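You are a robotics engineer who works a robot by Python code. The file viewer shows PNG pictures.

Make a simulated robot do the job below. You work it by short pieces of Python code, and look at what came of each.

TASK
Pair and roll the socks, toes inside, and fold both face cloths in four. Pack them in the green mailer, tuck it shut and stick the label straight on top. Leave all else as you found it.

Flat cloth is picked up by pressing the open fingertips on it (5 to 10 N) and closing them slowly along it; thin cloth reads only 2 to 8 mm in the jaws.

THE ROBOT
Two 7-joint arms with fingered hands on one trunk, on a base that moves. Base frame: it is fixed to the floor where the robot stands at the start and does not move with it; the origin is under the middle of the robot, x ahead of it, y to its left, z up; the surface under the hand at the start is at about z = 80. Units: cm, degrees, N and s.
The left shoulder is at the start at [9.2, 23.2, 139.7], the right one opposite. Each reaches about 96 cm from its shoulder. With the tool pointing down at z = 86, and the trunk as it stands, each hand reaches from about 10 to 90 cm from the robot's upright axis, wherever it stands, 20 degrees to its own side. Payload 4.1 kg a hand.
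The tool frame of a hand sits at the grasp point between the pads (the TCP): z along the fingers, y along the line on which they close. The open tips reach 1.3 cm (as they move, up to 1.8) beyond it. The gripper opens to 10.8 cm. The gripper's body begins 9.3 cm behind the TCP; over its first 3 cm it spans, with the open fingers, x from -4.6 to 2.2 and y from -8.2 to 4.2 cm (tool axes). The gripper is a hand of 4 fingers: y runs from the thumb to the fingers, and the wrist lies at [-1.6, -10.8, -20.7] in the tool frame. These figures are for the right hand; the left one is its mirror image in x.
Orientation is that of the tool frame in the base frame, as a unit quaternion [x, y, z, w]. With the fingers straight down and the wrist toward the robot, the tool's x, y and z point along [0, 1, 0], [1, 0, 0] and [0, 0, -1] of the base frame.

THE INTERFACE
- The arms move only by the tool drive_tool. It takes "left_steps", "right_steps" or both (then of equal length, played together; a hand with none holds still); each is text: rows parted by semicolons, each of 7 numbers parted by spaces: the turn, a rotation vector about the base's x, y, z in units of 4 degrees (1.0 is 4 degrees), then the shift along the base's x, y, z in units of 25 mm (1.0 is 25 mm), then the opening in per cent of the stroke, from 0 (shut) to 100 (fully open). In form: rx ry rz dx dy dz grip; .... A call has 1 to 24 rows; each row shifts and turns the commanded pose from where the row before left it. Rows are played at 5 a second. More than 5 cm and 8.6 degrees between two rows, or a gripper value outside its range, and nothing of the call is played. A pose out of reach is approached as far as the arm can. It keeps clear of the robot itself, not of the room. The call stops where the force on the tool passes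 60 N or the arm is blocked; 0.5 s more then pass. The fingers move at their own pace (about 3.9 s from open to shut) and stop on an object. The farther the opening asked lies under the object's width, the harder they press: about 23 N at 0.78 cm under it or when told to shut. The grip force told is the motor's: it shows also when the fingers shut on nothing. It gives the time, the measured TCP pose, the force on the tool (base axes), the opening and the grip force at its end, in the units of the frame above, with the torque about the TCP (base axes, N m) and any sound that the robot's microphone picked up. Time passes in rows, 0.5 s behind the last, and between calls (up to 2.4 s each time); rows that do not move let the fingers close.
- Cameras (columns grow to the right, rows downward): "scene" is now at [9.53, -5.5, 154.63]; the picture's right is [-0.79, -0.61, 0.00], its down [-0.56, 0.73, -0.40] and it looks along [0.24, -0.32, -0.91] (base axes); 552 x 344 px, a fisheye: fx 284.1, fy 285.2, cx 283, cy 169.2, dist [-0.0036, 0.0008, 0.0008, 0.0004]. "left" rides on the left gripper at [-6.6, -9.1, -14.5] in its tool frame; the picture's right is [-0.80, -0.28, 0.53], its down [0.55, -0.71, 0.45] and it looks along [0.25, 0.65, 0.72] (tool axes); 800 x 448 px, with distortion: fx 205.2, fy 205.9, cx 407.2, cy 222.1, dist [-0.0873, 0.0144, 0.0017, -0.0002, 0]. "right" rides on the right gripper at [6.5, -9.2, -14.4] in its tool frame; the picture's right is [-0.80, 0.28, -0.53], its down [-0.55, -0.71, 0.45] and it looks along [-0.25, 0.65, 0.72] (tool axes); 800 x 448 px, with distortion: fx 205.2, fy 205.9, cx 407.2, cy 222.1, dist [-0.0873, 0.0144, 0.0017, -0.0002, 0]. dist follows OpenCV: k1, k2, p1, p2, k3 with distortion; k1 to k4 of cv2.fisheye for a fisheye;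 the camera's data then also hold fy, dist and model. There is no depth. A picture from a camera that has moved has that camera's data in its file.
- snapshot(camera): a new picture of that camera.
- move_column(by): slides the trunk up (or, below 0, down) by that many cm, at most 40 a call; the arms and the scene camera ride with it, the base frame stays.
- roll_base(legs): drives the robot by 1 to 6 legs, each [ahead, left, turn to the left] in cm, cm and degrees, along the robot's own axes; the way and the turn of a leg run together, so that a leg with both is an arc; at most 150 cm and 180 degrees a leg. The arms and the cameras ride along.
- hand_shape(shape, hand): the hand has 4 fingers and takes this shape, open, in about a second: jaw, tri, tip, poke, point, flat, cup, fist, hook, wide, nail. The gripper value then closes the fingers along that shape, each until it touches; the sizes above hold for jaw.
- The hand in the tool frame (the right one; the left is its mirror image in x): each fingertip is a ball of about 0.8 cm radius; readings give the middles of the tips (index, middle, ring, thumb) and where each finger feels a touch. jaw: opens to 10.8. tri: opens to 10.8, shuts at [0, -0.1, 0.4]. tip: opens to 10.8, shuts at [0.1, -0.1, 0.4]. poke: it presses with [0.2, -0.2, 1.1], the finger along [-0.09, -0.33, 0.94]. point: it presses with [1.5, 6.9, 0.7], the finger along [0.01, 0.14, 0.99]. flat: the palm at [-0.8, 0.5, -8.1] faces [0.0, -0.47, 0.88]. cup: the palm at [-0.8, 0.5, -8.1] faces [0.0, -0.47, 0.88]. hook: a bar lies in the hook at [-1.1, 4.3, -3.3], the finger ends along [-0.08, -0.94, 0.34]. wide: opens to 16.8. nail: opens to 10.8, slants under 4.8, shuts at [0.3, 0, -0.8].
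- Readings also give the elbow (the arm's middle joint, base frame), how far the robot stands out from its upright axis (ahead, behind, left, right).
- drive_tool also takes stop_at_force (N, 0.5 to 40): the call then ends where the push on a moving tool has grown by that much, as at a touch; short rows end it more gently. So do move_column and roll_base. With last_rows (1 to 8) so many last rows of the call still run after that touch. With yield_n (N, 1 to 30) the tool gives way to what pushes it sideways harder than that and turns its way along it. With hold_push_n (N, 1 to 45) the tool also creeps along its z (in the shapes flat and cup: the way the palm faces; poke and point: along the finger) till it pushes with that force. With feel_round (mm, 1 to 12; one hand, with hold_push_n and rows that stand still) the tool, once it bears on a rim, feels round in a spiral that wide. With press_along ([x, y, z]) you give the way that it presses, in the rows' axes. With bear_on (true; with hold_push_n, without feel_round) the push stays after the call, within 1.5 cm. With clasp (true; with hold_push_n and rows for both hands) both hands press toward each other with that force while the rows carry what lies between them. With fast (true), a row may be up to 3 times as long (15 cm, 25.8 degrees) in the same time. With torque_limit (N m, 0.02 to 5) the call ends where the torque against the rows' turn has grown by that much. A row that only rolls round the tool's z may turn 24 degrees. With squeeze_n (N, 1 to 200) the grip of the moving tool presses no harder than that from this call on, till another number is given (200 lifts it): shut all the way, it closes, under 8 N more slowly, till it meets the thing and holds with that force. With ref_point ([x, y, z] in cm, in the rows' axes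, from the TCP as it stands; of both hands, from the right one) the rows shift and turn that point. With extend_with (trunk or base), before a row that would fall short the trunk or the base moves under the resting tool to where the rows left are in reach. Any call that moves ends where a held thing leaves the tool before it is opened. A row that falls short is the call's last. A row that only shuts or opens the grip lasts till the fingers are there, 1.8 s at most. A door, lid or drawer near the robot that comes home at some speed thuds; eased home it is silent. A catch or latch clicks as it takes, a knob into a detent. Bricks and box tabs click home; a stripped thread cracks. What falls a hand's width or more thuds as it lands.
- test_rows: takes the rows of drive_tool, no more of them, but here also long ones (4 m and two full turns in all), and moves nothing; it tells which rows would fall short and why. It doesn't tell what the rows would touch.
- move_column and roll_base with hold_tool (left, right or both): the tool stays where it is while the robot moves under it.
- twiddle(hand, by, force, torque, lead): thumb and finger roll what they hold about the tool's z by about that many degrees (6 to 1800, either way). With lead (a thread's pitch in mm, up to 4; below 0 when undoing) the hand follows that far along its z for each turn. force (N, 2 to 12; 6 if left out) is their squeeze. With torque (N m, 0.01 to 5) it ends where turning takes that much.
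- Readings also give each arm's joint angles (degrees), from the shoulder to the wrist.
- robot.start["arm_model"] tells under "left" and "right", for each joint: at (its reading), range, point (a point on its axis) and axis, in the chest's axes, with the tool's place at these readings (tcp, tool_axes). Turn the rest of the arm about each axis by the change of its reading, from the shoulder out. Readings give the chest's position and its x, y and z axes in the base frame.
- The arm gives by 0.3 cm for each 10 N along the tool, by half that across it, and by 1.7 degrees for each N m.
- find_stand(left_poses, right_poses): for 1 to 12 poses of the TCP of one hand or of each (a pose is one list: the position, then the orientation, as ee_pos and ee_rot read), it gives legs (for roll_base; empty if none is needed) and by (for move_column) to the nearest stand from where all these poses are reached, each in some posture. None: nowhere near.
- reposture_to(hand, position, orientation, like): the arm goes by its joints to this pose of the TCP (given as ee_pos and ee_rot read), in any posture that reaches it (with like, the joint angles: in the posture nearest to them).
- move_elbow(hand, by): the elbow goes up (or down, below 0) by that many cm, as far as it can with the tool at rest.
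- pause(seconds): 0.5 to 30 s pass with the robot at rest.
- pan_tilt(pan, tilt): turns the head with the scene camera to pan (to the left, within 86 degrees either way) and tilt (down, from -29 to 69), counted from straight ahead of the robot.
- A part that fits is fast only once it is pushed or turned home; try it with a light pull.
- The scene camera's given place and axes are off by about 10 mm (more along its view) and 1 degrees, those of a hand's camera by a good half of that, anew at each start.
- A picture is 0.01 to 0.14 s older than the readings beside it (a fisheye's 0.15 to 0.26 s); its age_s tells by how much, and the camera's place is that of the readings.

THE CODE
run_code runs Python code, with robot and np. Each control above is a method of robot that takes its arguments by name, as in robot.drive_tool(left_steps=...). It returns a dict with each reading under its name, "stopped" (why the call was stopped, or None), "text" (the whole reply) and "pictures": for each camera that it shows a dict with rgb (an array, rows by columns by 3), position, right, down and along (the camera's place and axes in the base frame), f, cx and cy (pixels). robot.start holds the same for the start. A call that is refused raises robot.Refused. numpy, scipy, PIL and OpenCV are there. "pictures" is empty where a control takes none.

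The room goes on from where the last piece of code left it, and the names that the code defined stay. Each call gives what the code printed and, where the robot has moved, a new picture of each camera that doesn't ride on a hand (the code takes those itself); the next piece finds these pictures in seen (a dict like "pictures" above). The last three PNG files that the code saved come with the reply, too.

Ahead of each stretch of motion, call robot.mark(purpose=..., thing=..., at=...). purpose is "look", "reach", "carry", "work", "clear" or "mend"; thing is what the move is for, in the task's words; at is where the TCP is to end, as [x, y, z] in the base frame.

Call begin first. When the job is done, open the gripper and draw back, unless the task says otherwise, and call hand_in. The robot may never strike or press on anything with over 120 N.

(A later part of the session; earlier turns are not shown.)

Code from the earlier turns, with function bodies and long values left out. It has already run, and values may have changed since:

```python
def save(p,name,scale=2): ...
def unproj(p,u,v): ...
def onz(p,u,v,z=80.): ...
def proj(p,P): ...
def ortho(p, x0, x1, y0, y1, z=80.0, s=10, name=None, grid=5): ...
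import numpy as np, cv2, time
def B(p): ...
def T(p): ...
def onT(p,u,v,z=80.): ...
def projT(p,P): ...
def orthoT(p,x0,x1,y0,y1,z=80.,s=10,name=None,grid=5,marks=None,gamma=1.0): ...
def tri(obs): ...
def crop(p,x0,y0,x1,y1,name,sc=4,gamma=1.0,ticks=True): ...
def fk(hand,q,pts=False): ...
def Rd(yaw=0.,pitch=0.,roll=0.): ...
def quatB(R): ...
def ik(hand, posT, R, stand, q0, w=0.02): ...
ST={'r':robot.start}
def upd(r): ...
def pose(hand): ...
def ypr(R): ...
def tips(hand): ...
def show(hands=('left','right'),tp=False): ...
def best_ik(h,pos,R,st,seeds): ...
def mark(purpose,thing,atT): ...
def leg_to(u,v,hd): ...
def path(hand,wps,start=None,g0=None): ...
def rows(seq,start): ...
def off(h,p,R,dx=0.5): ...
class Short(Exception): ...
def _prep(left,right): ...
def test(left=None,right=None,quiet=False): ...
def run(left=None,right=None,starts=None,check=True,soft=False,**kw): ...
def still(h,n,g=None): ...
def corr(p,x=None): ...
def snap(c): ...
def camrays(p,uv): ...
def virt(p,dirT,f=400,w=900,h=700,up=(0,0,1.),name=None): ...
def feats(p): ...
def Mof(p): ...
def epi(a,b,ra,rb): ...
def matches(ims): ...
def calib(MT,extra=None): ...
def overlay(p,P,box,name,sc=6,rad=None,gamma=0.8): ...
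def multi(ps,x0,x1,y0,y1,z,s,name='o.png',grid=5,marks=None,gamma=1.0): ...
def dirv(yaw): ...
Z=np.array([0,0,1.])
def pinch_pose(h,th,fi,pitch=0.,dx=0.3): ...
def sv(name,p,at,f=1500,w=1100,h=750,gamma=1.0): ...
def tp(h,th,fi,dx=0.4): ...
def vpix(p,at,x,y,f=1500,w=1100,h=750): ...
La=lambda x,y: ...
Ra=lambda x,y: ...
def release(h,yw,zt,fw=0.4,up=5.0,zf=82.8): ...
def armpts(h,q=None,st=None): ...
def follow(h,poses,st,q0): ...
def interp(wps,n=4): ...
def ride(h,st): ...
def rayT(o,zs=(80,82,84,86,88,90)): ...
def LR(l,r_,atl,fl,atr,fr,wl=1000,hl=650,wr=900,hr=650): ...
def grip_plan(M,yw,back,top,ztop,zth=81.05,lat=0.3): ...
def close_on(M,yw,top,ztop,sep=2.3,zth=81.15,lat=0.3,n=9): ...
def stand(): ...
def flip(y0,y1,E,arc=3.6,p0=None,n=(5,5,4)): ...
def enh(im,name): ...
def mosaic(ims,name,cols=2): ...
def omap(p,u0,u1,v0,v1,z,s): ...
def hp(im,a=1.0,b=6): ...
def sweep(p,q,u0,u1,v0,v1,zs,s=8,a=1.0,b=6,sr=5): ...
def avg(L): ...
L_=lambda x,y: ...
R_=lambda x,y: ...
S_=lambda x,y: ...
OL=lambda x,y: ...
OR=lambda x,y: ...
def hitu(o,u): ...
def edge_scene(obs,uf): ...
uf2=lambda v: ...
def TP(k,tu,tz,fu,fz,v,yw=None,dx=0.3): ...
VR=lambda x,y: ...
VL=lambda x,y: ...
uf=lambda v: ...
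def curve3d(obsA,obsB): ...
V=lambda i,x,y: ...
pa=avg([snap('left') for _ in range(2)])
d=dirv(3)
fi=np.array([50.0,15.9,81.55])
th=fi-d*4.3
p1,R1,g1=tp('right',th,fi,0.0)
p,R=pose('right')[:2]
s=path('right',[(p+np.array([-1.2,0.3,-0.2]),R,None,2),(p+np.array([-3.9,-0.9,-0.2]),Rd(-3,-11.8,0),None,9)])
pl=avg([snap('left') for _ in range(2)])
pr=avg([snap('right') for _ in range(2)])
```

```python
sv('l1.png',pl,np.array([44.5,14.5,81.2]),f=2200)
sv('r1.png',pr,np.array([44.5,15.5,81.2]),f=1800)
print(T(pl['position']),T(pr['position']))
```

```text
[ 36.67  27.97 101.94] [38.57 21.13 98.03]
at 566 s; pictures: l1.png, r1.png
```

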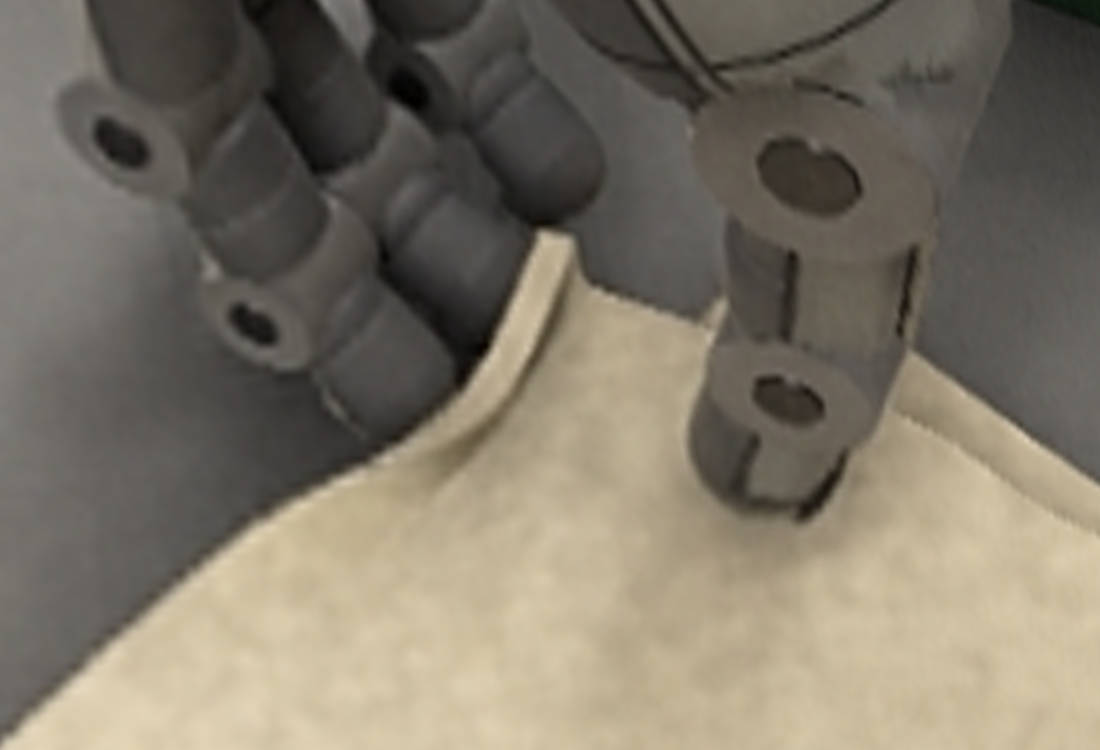

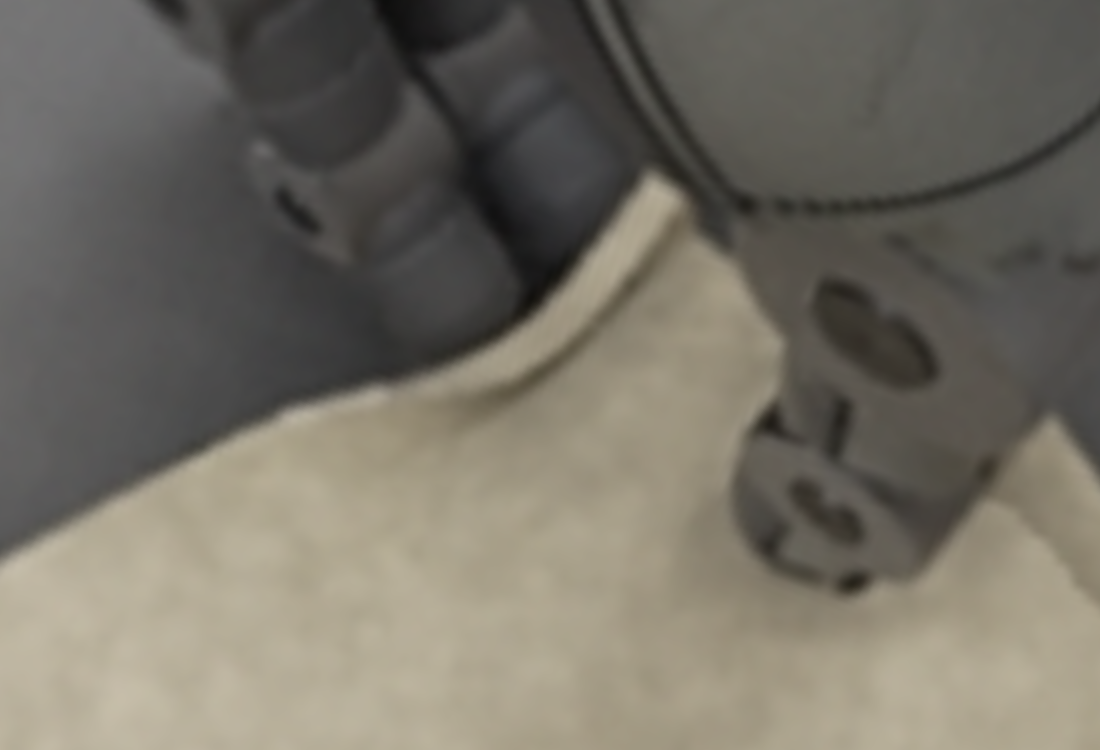

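```python
t=tips('right'); fi=(t[0]+t[1])/2; d=dirv(-3)
th=fi-d*2.85; th[2]=81.55
a=tp('right',th+np.array([0,0,0.25]),fi,0.0); b=tp('right',th,fi,0.0)
f2=fi-d*0.9; f2[2]=81.15
c=tp('right',th,f2,0.0)
for x in (a,b,c): print(x[0].round(2),ypr(x[1]).round(1),round(x[2],1))
s=path('right',[(a[0],a[1],a[2],4),(b[0],b[1],b[2],1),(c[0],c[1],c[2],4),(c[0]-d*0.1,c[1],0,2),(None,None,0,3)])
mark('work','cream face cloth',c[0])
run(right=s,soft=True)
show(('right',)); print(tips('right'))
p,R=pose('right')[:2]
s=path('right',[(p+np.array([-0.3,0,1.5]),R,0,2),(p+np.array([-1.2,0.1,4.0]),Rd(-5,-16,0),0,3)])
run(right=s,soft=True)
show(('right',)); print(tips('right'))
pl=avg([snap('left') for _ in range(2)]); pr=avg([snap('right') for _ in range(2)])
orthoT(pl,30,56,6,42,z=80.6,s=26,name='l1.png')
sv('r1.png',pr,np.array([42,19,82]),f=700)
```

```text
[44.65 14.74 81.79] [ -3.  -14.6   0. ] 13.8
[44.62 14.74 81.67] [-3.  -9.8  0. ] 13.4
[44.18 14.77 81.71] [ -3.  -11.6   0. ] 5.0
t 570.0 stopped None stand [ -3.73  23.39   0.1  137.98]
  right [44.07 14.74 81.73] ypr [ -3.1 -11.2  -0.1] F [0.3 2.4 0.4] w 0.38 gf 22.9 q [ 36.  35. -84. 107.  12. -76.  95.]
   * left_mean force: [-1.51, -0.21, -0.95]
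   * right_mean force: [1.1, 2.1, 0.45]
   * right joints allow a turn about the tool's z of: [40.0, -360.0]
[[45.19 15.61 81.09]
 [44.74 13.7  81.23]
 [44.37 11.85 81.59]
 [43.92 14.97 81.74]]
t 571.5 stopped None stand [ -3.72  23.39   0.1  137.98]
  right [42.82 14.92 85.71] ypr [ -5.  -16.3   0.2] F [-0.7  0.9 -2. ] w 0.38 gf 23.1 q [ 38.  37. -81. 114.  21. -82.  94.]
   * right joints allow a turn about the tool's z of: [80.0, -70.0]
[[43.91 15.76 84.98]
 [43.4  13.87 85.15]
 [43.01 12.03 85.52]
 [42.68 15.15 85.74]]
at 572 s; pictures: scene, l1.png, r1.png
```

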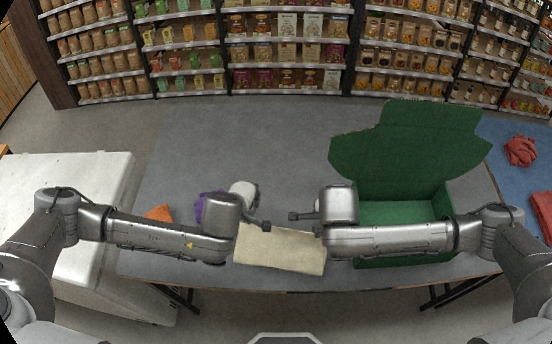

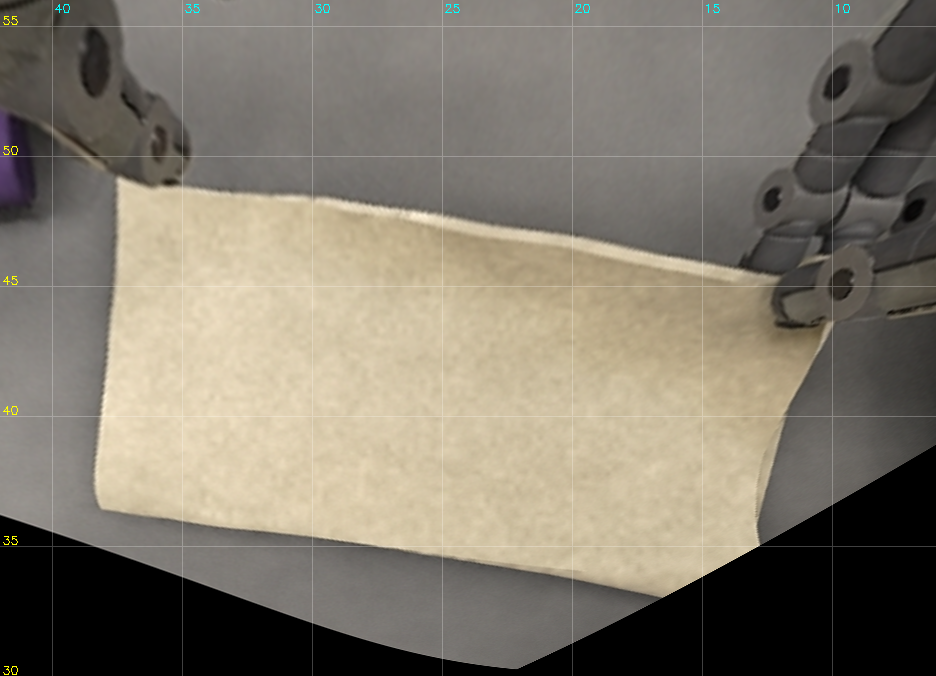

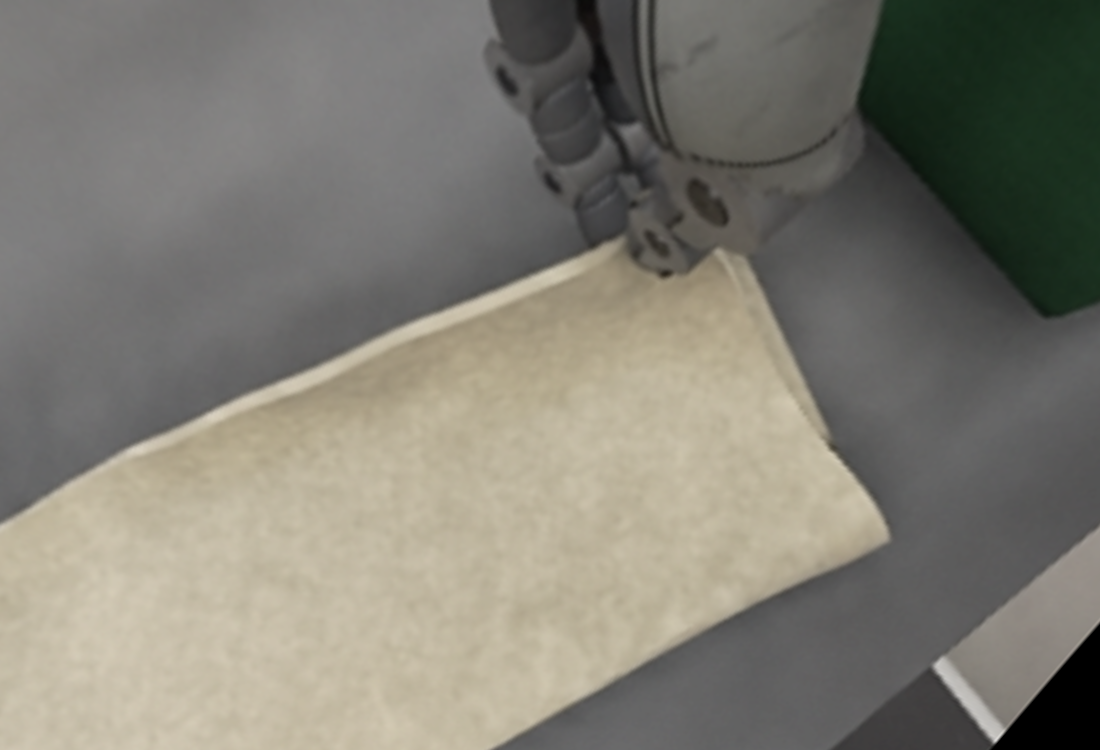

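```python
s=path('right',[(np.array([41.2,15.3,88.2]),Rd(-7,-16,0),0,3),(np.array([39.0,15.7,90.0]),Rd(-10,-16,0),0,3),(np.array([37.0,15.9,90.2]),Rd(-12,-16,0),0,3)])
print(test(right=s))
mark('work','cream face cloth',s[-1][0])
run(right=s,soft=True)
show(('right',))
pl=avg([snap('left') for _ in range(2)]); pr=avg([snap('right') for _ in range(2)]); ps=avg([snap('scene') for _ in range(3)])
orthoT(pl,28,54,6,42,z=80.6,s=26,name='l1.png')
sv('r1.png',pr,np.array([40,22,82]),f=600)
sv('s1.png',ps,np.array([42,25,81]),f=1600)
```

```text
TEST(9 of 9 rows): every row is in reach
True
t 573.9 stopped None stand [ -3.76  23.41   0.1  137.95]
  right [37.02 15.83 90.2 ] ypr [-12.4 -15.9  -0.3] F [-0.9 -0.5 -1.5] w 0.38 gf 23.4 q [ 36.  36. -81. 126.  19. -98. 105.]
   * right joints allow a turn about the tool's z of: [60.0, -100.0]
at 574 s; pictures: scene, l1.png, r1.png, s1.png
```

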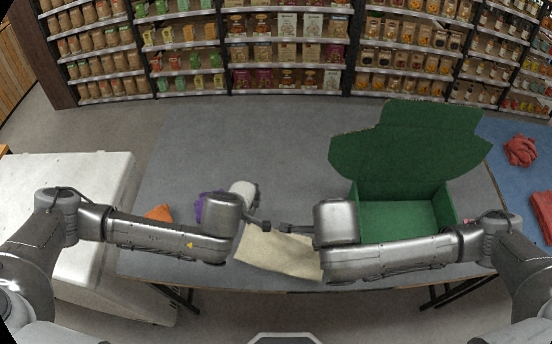

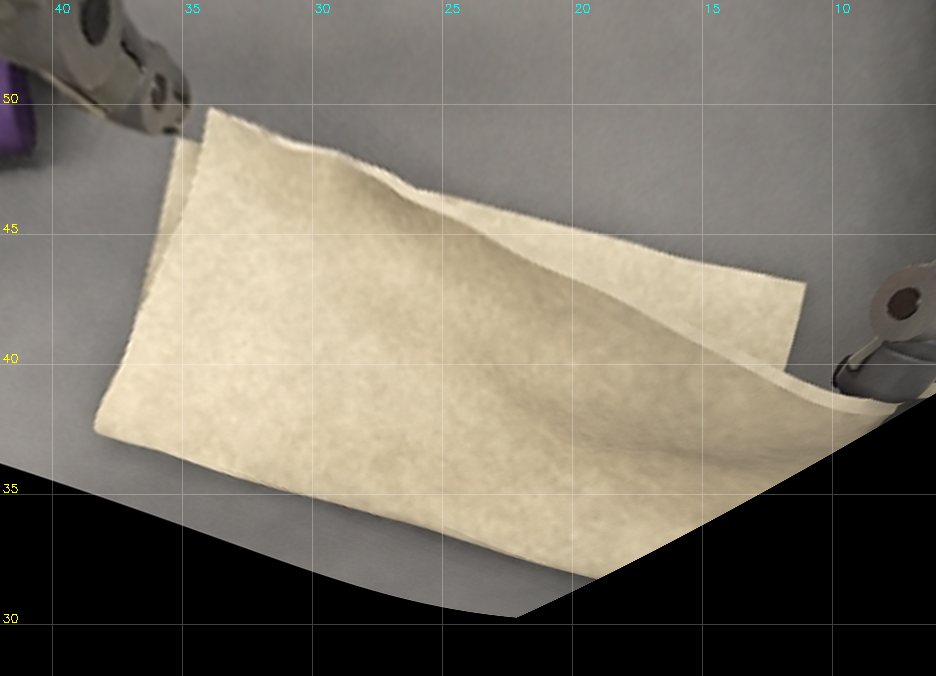

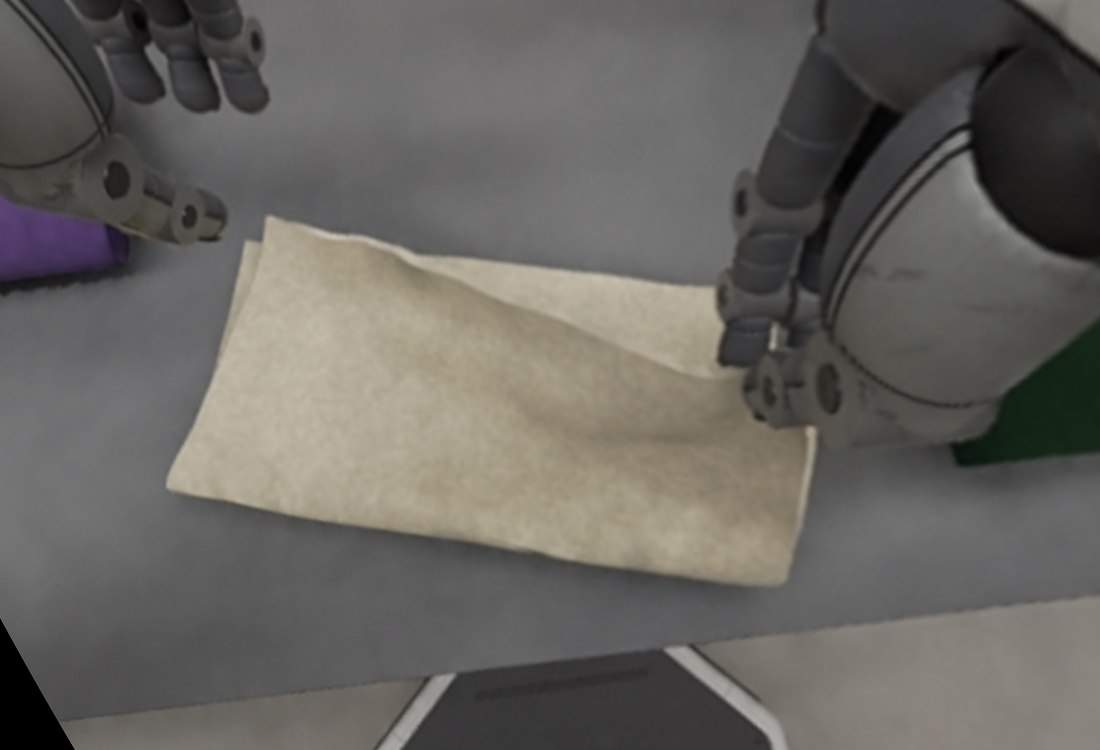

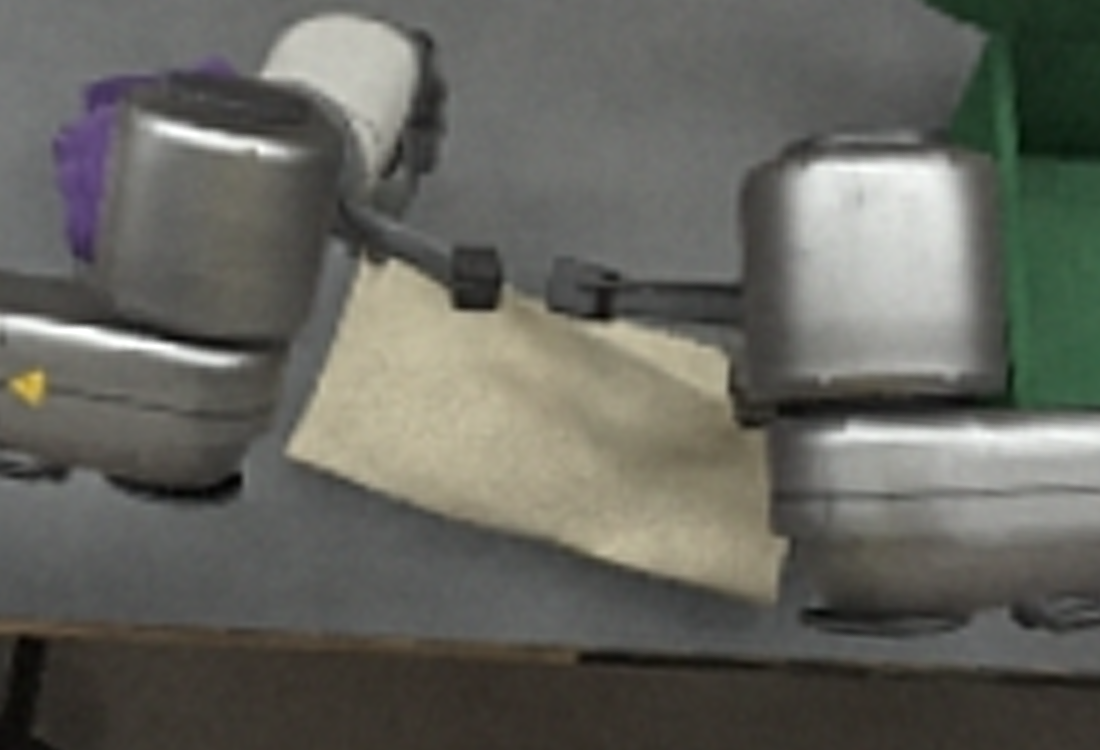

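```python
d=dirv(-13); R=Rd(-13,-13,0)
P0=np.array([41.3,12.8,81.95]); e=dirv(77)
w=[(P0-d*2.7+e*1.2+Z*6,R,0,3),(P0-d*1.3+e*0.5+Z*3.8,R,0,3),(P0-d*0.3+e*0.1+Z*1.6,R,0,3),(P0,R,0,2)]
w+=[(P0+d*1.6+Z*0.2,Rd(-13,-6,0),24,4),(P0+d*2.0+Z*1.6,Rd(-10,-4,0),28,2),(P0+d*0.8+e*0.5+Z*5.5,Rd(0,0,0),34,3)]
s=path('right',w)
print(test(right=s))
mark('work','cream face cloth',P0)
run(right=s,soft=True)
show(('right',))
pl=avg([snap('left') for _ in range(2)]); pr=avg([snap('right') for _ in range(2)]); ps=avg([snap('scene') for _ in range(3)])
orthoT(pl,28,54,6,42,z=80.7,s=26,name='l1.png')
orthoT(pr,28,54,6,42,z=80.7,s=26,name='r1.png')
```

```text
TEST(20 of 20 rows): every row is in reach
True
t 578.3 stopped None stand [ -3.74  23.38   0.1  138.01]
  right [42.2  13.08 87.49] ypr [ 0.3 -0.1 -0.1] F [-0.7 -0.9 -1.6] w 3.58 gf 0.1 q [ 36.  42. -89. 119.  -2. -81.  99.]
   * right joints allow a turn about the tool's z of: [50.0, -360.0]
at 578 s; pictures: scene, l1.png, r1.png
```

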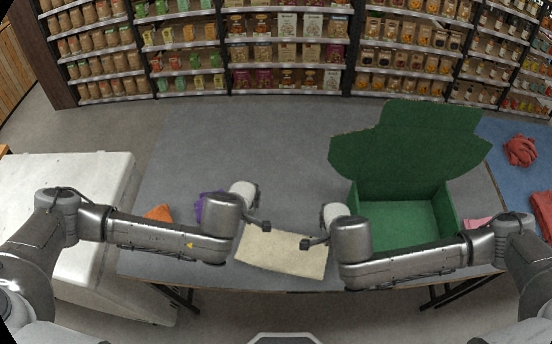

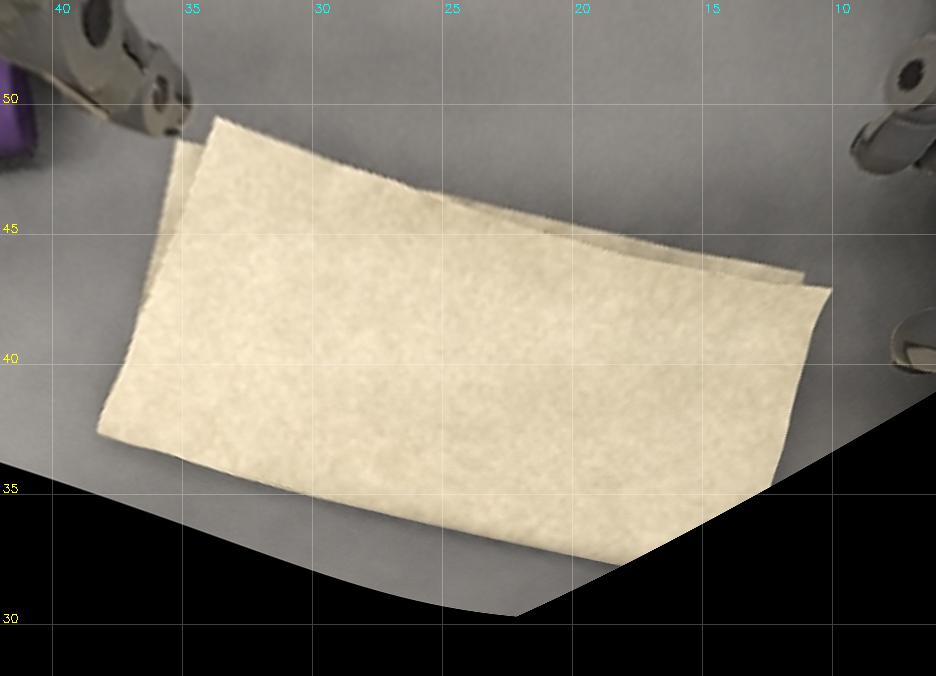

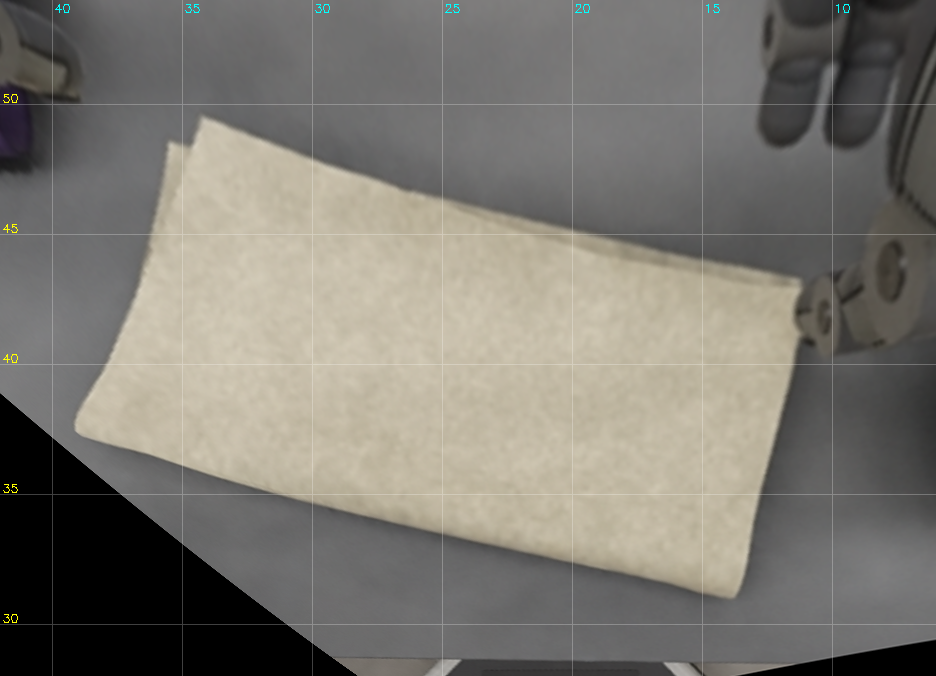

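```python
YF=-104; d=dirv(YF)
E=np.array([43.7,36.3,0.]); th=E-d*1.3+Z*81.35; fi=E+d*4.6+Z*81.9
pg,Rg,gg=tp('left',th,fi,0.0); print(pg,ypr(Rg),gg)
pL,RL=pose('left')[:2]; pR,RR=pose('right')[:2]
sl=path('left',[(np.array([46.0,34.5,88.0]),Rd(-55,4,0),gg,7),(pg+Z*3.0,Rd(-97,5,0),gg,6),(pg+Z*0.4,Rg,gg,3)])
sr=path('right',[(np.array([42.5,12.0,96.0]),Rd(0,0,0),40,5),(np.array([42.5,5.0,101.5]),Rd(0,0,0),45,5),(np.array([42.0,-6.0,102.0]),Rd(0,0,0),45,6)])
print(test(left=sl,right=sr))
mark('reach','cream face cloth',pg)
run(left=sl,right=sr)
show(); print(tips('left'))
pl=avg([snap('left') for _ in range(2)]); pr=avg([snap('right') for _ in range(2)])
orthoT(pl,28,54,6,44,z=80.7,s=26,name='l1.png',marks=[t for t in tips('left')])
sv('r1.png',pr,np.array([40,22,82]),f=700)
```

```text
[43.31 34.73 81.99] [-104.      5.33    0.  ] 41.4405568553189
TEST(16 of 16 rows): every row is in reach
True
t 582.6 stopped None stand [ -3.73  23.28   0.1  137.95]
  left [43.23 34.76 82.43] ypr [-103.4    5.3   -0.2] F [-1.1  0.7 -0.8] w 4.45 gf 0.1 q [  65.   43. -122.   86.   -4.   22.   49.]
  right [ 42.09  -5.95 102.  ] ypr [-0.2 -0.2  0.1] F [-0.2  1.8 -1.2] w 4.77 gf 0.1 q [ 34.  80. -76. 141.  10. -65.  92.]
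   * left joints allow a turn about the tool's z of: [250.0, -190.0]
   * right joints allow a turn about the tool's z of: [80.0, -60.0]
[[41.58 31.96 82.24]
 [43.52 31.63 82.33]
 [45.32 31.27 82.75]
 [44.21 37.6  81.89]]
at 583 s; pictures: scene, l1.png, r1.png
```

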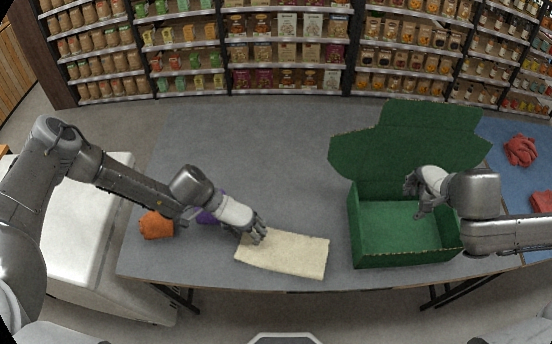

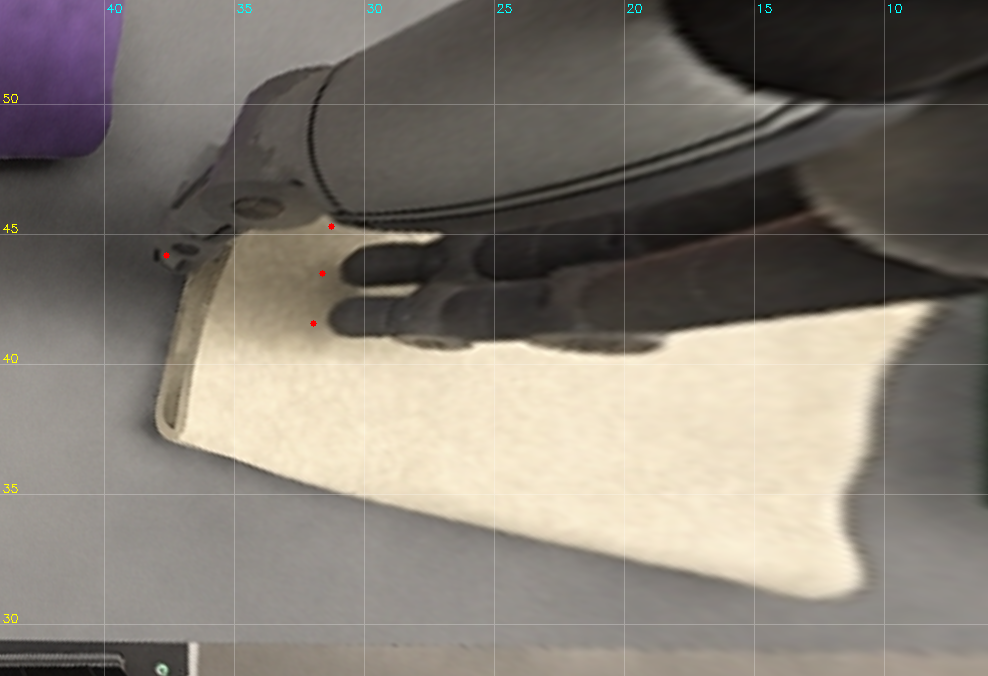

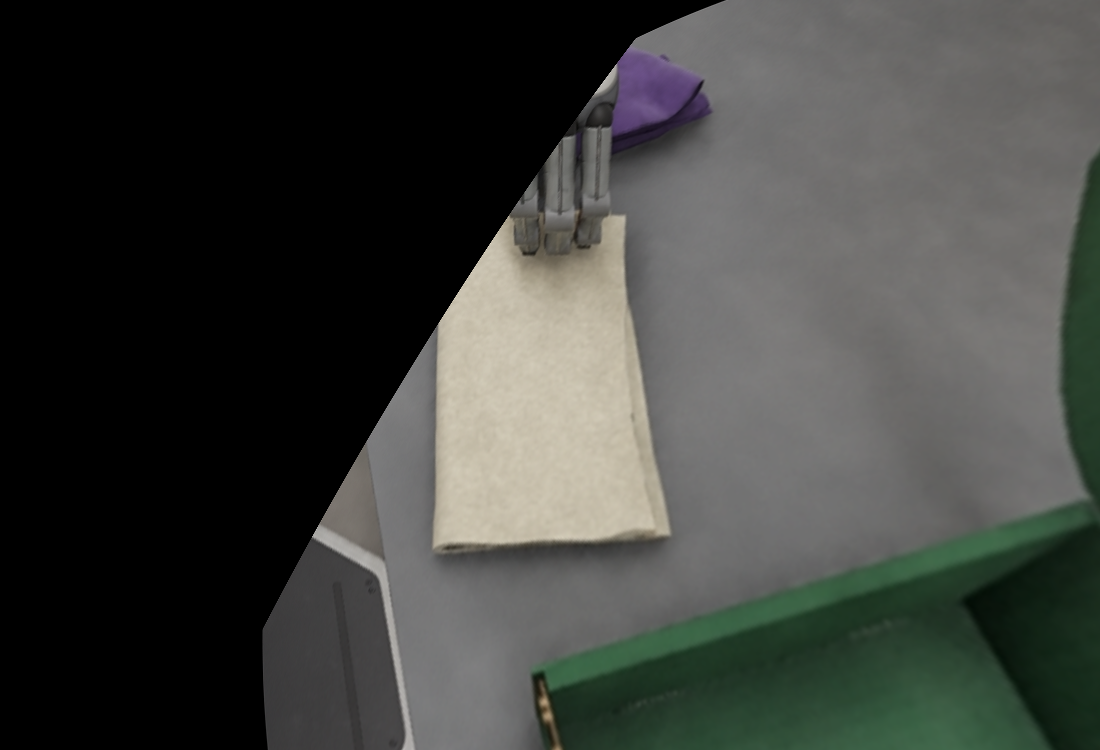

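```python
p,R=pose('left')[:2]
mark('work','cream face cloth',pg)
run(left=path('left',[(pg+Z*(-0.15),Rg,None,2)]))
run(left=still('left',5),check=False,hold_push_n=7)
show(('left',)); print(tips('left'))
p,R=pose('left')[:2]
s=path('left',[(p+d*1.7,Rd(YF,11,0),0,15),(None,None,0,2)])
run(left=s,check=False,hold_push_n=6)
show(('left',)); print(tips('left'))
p,R=pose('left')[:2]
s=path('left',[(p+d*0.1+Z*1.5,Rd(YF,9,0),0,2),(p+d*0.0+Z*5.0,Rd(YF,2,0),0,4)])
run(left=s,soft=True)
show(('left',))
pl=avg([snap('left') for _ in range(2)]); pr=avg([snap('right') for _ in range(2)]); ps=avg([snap('scene') for _ in range(3)])
sv('l1.png',pl,pose('left')[0]+d*2-Z*2,f=700)
sv('r1.png',pr,np.array([41,26,83]),f=1100)
sv('s1.png',ps,np.array([42,25,81]),f=1600)
```

```text
t 584.6 stopped None stand [ -3.81  23.28   0.1  137.96]
  left [43.28 34.73 81.6 ] ypr [-104.4    5.7   -0.2] F [-2.   2.1  7.2] w 4.48 gf 0.0 q [  64.   42. -122.   84.   -4.   24.   48.]
   * left_mean force: [-0.66, 2.34, 5.33]
   * left_touch: [-, -, -, [-0.09, -3.54, 1.27]]
   * right_mean force: [0.3, 1.35, -2.18]
   * left joints allow a turn about the tool's z of: [250.0, -190.0]
[[41.59 31.96 81.43]
 [43.53 31.56 81.4 ]
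 [45.32 31.21 81.94]
 [44.31 37.55 81.04]]
t 588.5 stopped None stand [ -3.78  23.29   0.1  137.95]
  left [42.96 33.11 81.47] ypr [-104.    10.7    0.2] F [-2.1  2.5  5.5] w 0.99 gf 23.1 q [  60.   42. -118.   82.   -3.   27.   44.]
   * left_mean force: [-0.64, 3.45, 5.85]
   * right_mean force: [-1.2, -0.24, -2.47]
   * left joints allow a turn about the tool's z of: [250.0, -190.0]
[[41.76 31.99 81.33]
 [43.54 31.58 81.26]
 [45.41 31.63 81.61]
 [42.88 33.79 81.29]]
t 590.2 stopped None stand [ -3.72  23.25   0.1  137.95]
  left [42.94 33.04 86.28] ypr [-103.6    2.1   -0. ] F [-1.8  0.9 -0.6] w 0.78 gf 22.8 q [  72.   44. -126.   94.   -6.   16.   55.]
   * left joints allow a turn about the tool's z of: [260.0, -160.0]
at 590 s; pictures: scene, l1.png, r1.png, s1.png
```

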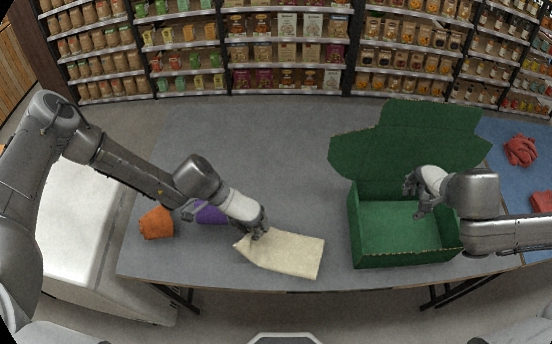

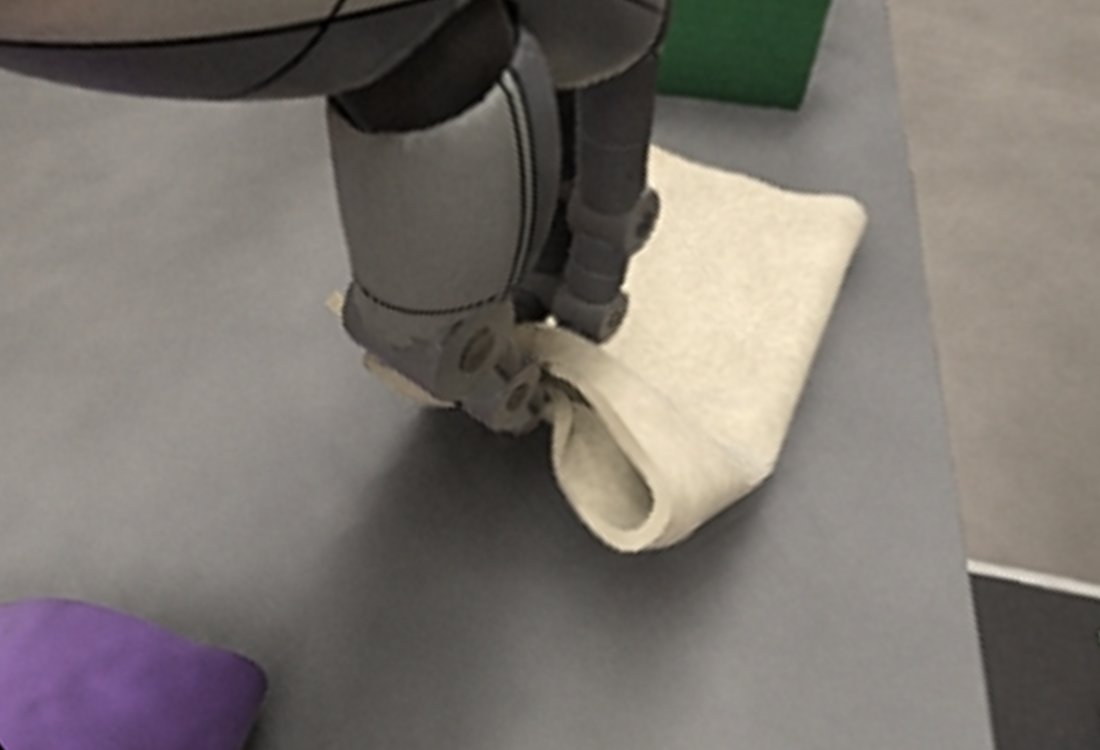

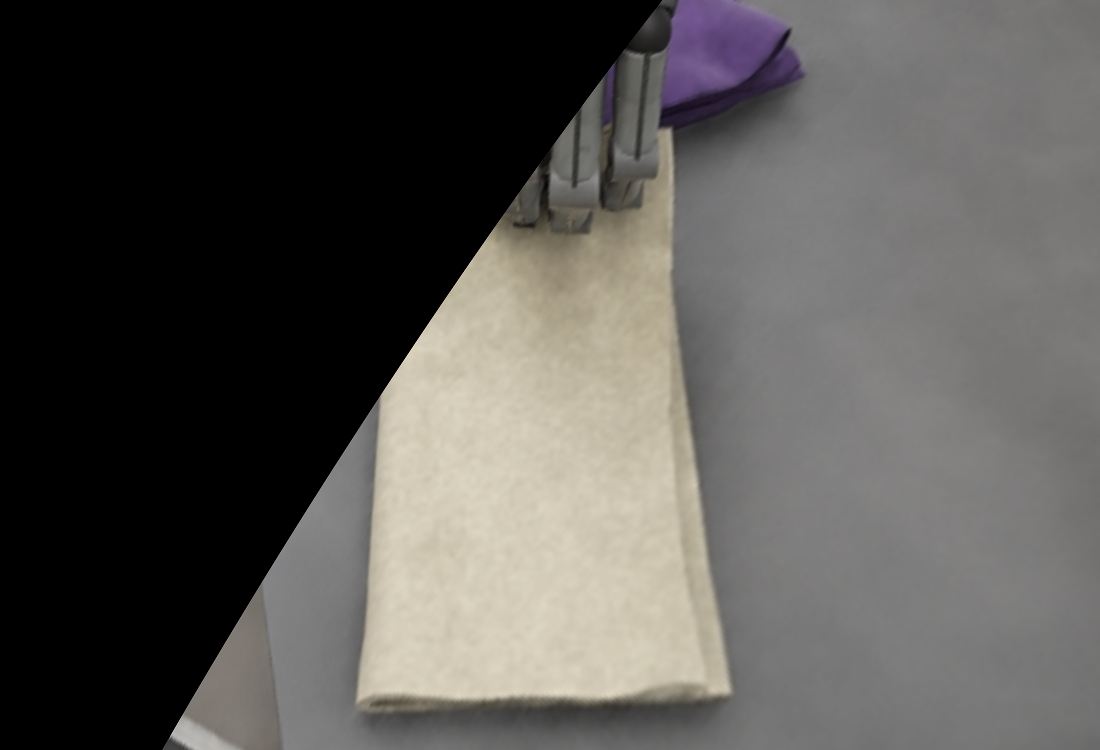

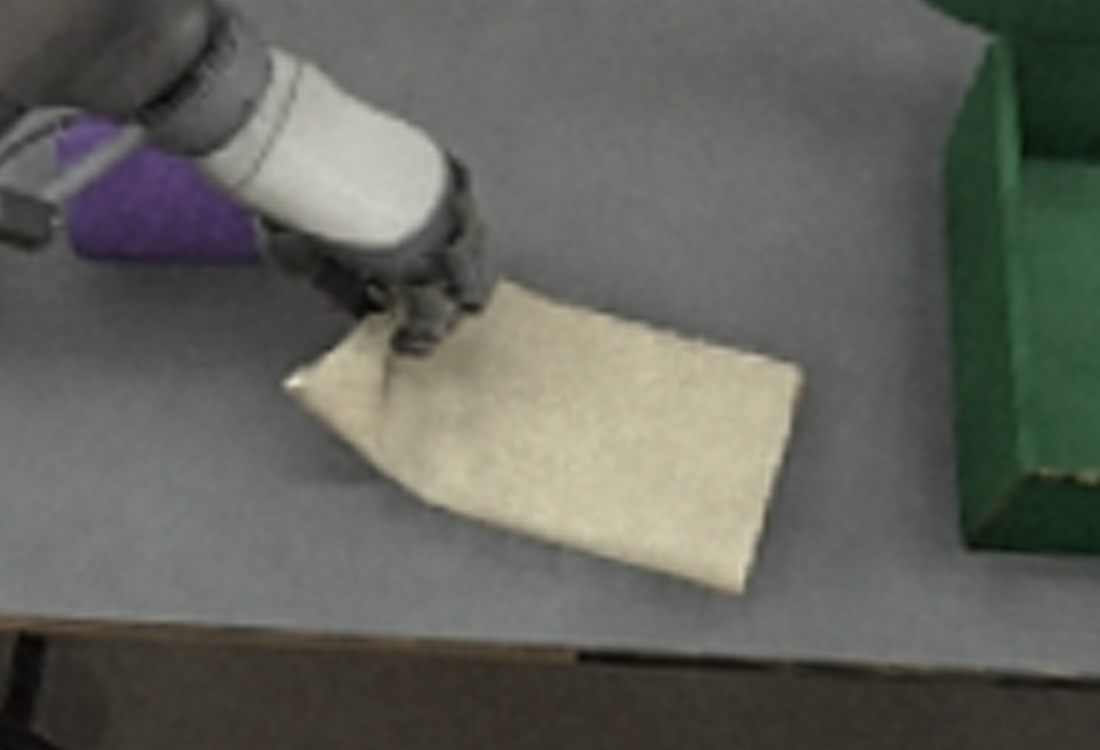

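```python
p,R=pose('left')[:2]
s=path('left',[(p+d*0.8+Z*3.2,Rd(YF,-6,0),0,3),(p+d*3.0+Z*5.2,Rd(YF,-16,0),0,4),(p+d*6.0+Z*4.8,Rd(YF,-26,0),0,4)])
print(test(left=s))
mark('work','cream face cloth',s[-1][0])
run(left=s,soft=True)
show(('left',))
pl=avg([snap('left') for _ in range(2)]); pr=avg([snap('right') for _ in range(2)]); ps=avg([snap('scene') for _ in range(3)])
sv('l1.png',pl,pose('left')[0]+d*1-Z*4,f=600)
sv('r1.png',pr,np.array([41,24,84]),f=1100)
orthoT(ps,28,54,4,44,z=80.7,s=24,name='s1.png')
```

```text
TEST(11 of 11 rows): every row is in reach
True
t 592.9 stopped None stand [ -3.75  23.03   0.1  138.03]
  left [41.42 27.16 91.07] ypr [-104.5  -26.1   -0.1] F [-1.  -0.5  0.5] w 0.51 gf 23.0 q [ 102.   14. -146.   96.  -36.    7.  120.]
   * left joints allow a turn about the tool's z of: [130.0, 0.0]
at 593 s; pictures: scene, l1.png, r1.png, s1.png
```

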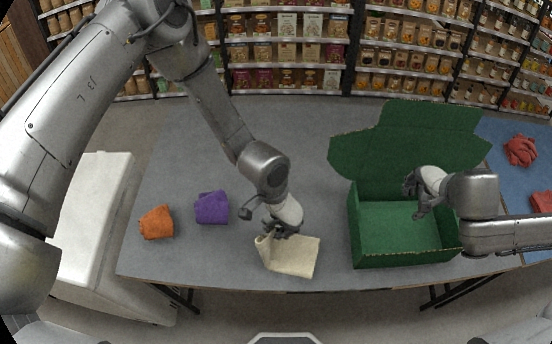

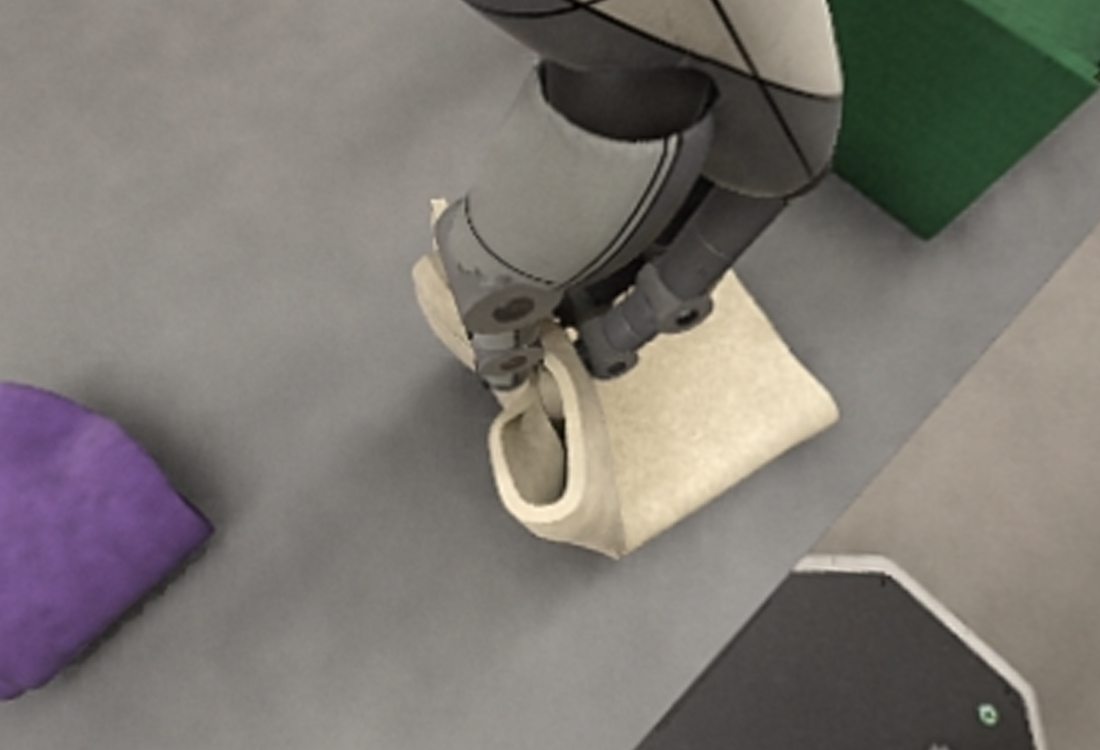

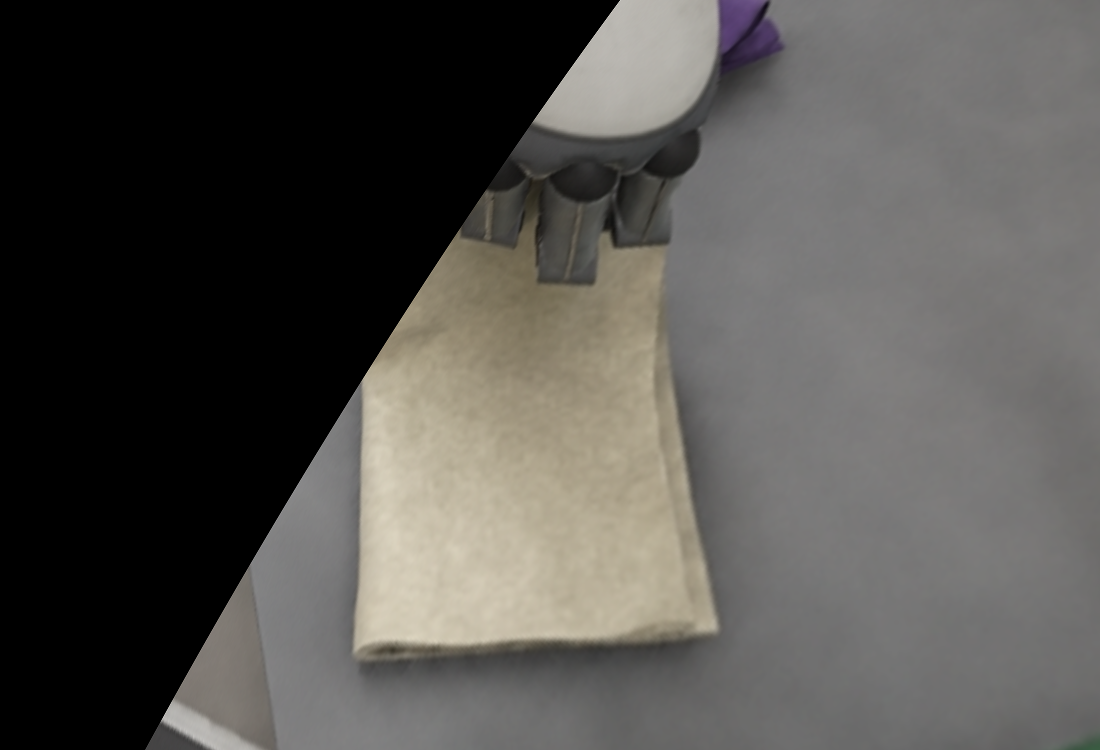

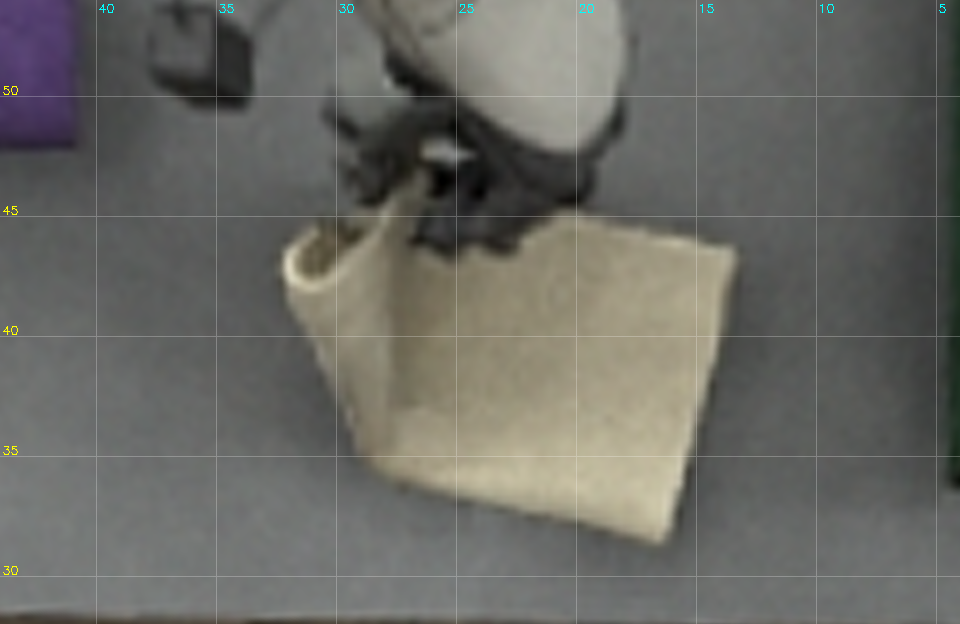

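```python
P0=np.array([38.75,16.7,83.0])
s=path('left',[(P0-d*7.5+Z*7.2,Rd(-101,-26,0),0,3),(P0-d*4.6+Z*5.6,Rd(-97,-26,0),0,3),(P0-d*1.9+Z*2.8,Rd(-94,-26,0),0,4)])
print(test(left=s))
mark('work','cream face cloth',P0)
run(left=s,soft=True)
show(('left',)); print(tips('left'))
pl=avg([snap('left') for _ in range(2)]); pr=avg([snap('right') for _ in range(2)]); ps=avg([snap('scene') for _ in range(3)])
sv('l1.png',pl,pose('left')[0]-d*2-Z*3,f=600)
sv('r1.png',pr,np.array([39,20,83]),f=1100)
orthoT(ps,28,54,4,44,z=80.7,s=24,name='s1.png')
```

```text
TEST(10 of 10 rows): every row is in reach
True
t 596.0 stopped None stand [ -3.71  23.11   0.1  138.05]
  left [39.21 18.6  85.77] ypr [-93.5 -25.8   0.2] F [ 0.1 -0.2 -0.4] w 0.19 gf 23.0 q [ 100.   -0. -148.   86.  -27.    4.  134.]
   * left joints allow a turn about the tool's z of: [90.0, 0.0]
[[38.49 17.92 84.88]
 [40.21 17.8  84.97]
 [41.94 18.04 85.5 ]
 [39.17 19.31 85.79]]
at 596 s; pictures: scene, l1.png, r1.png, s1.png
```

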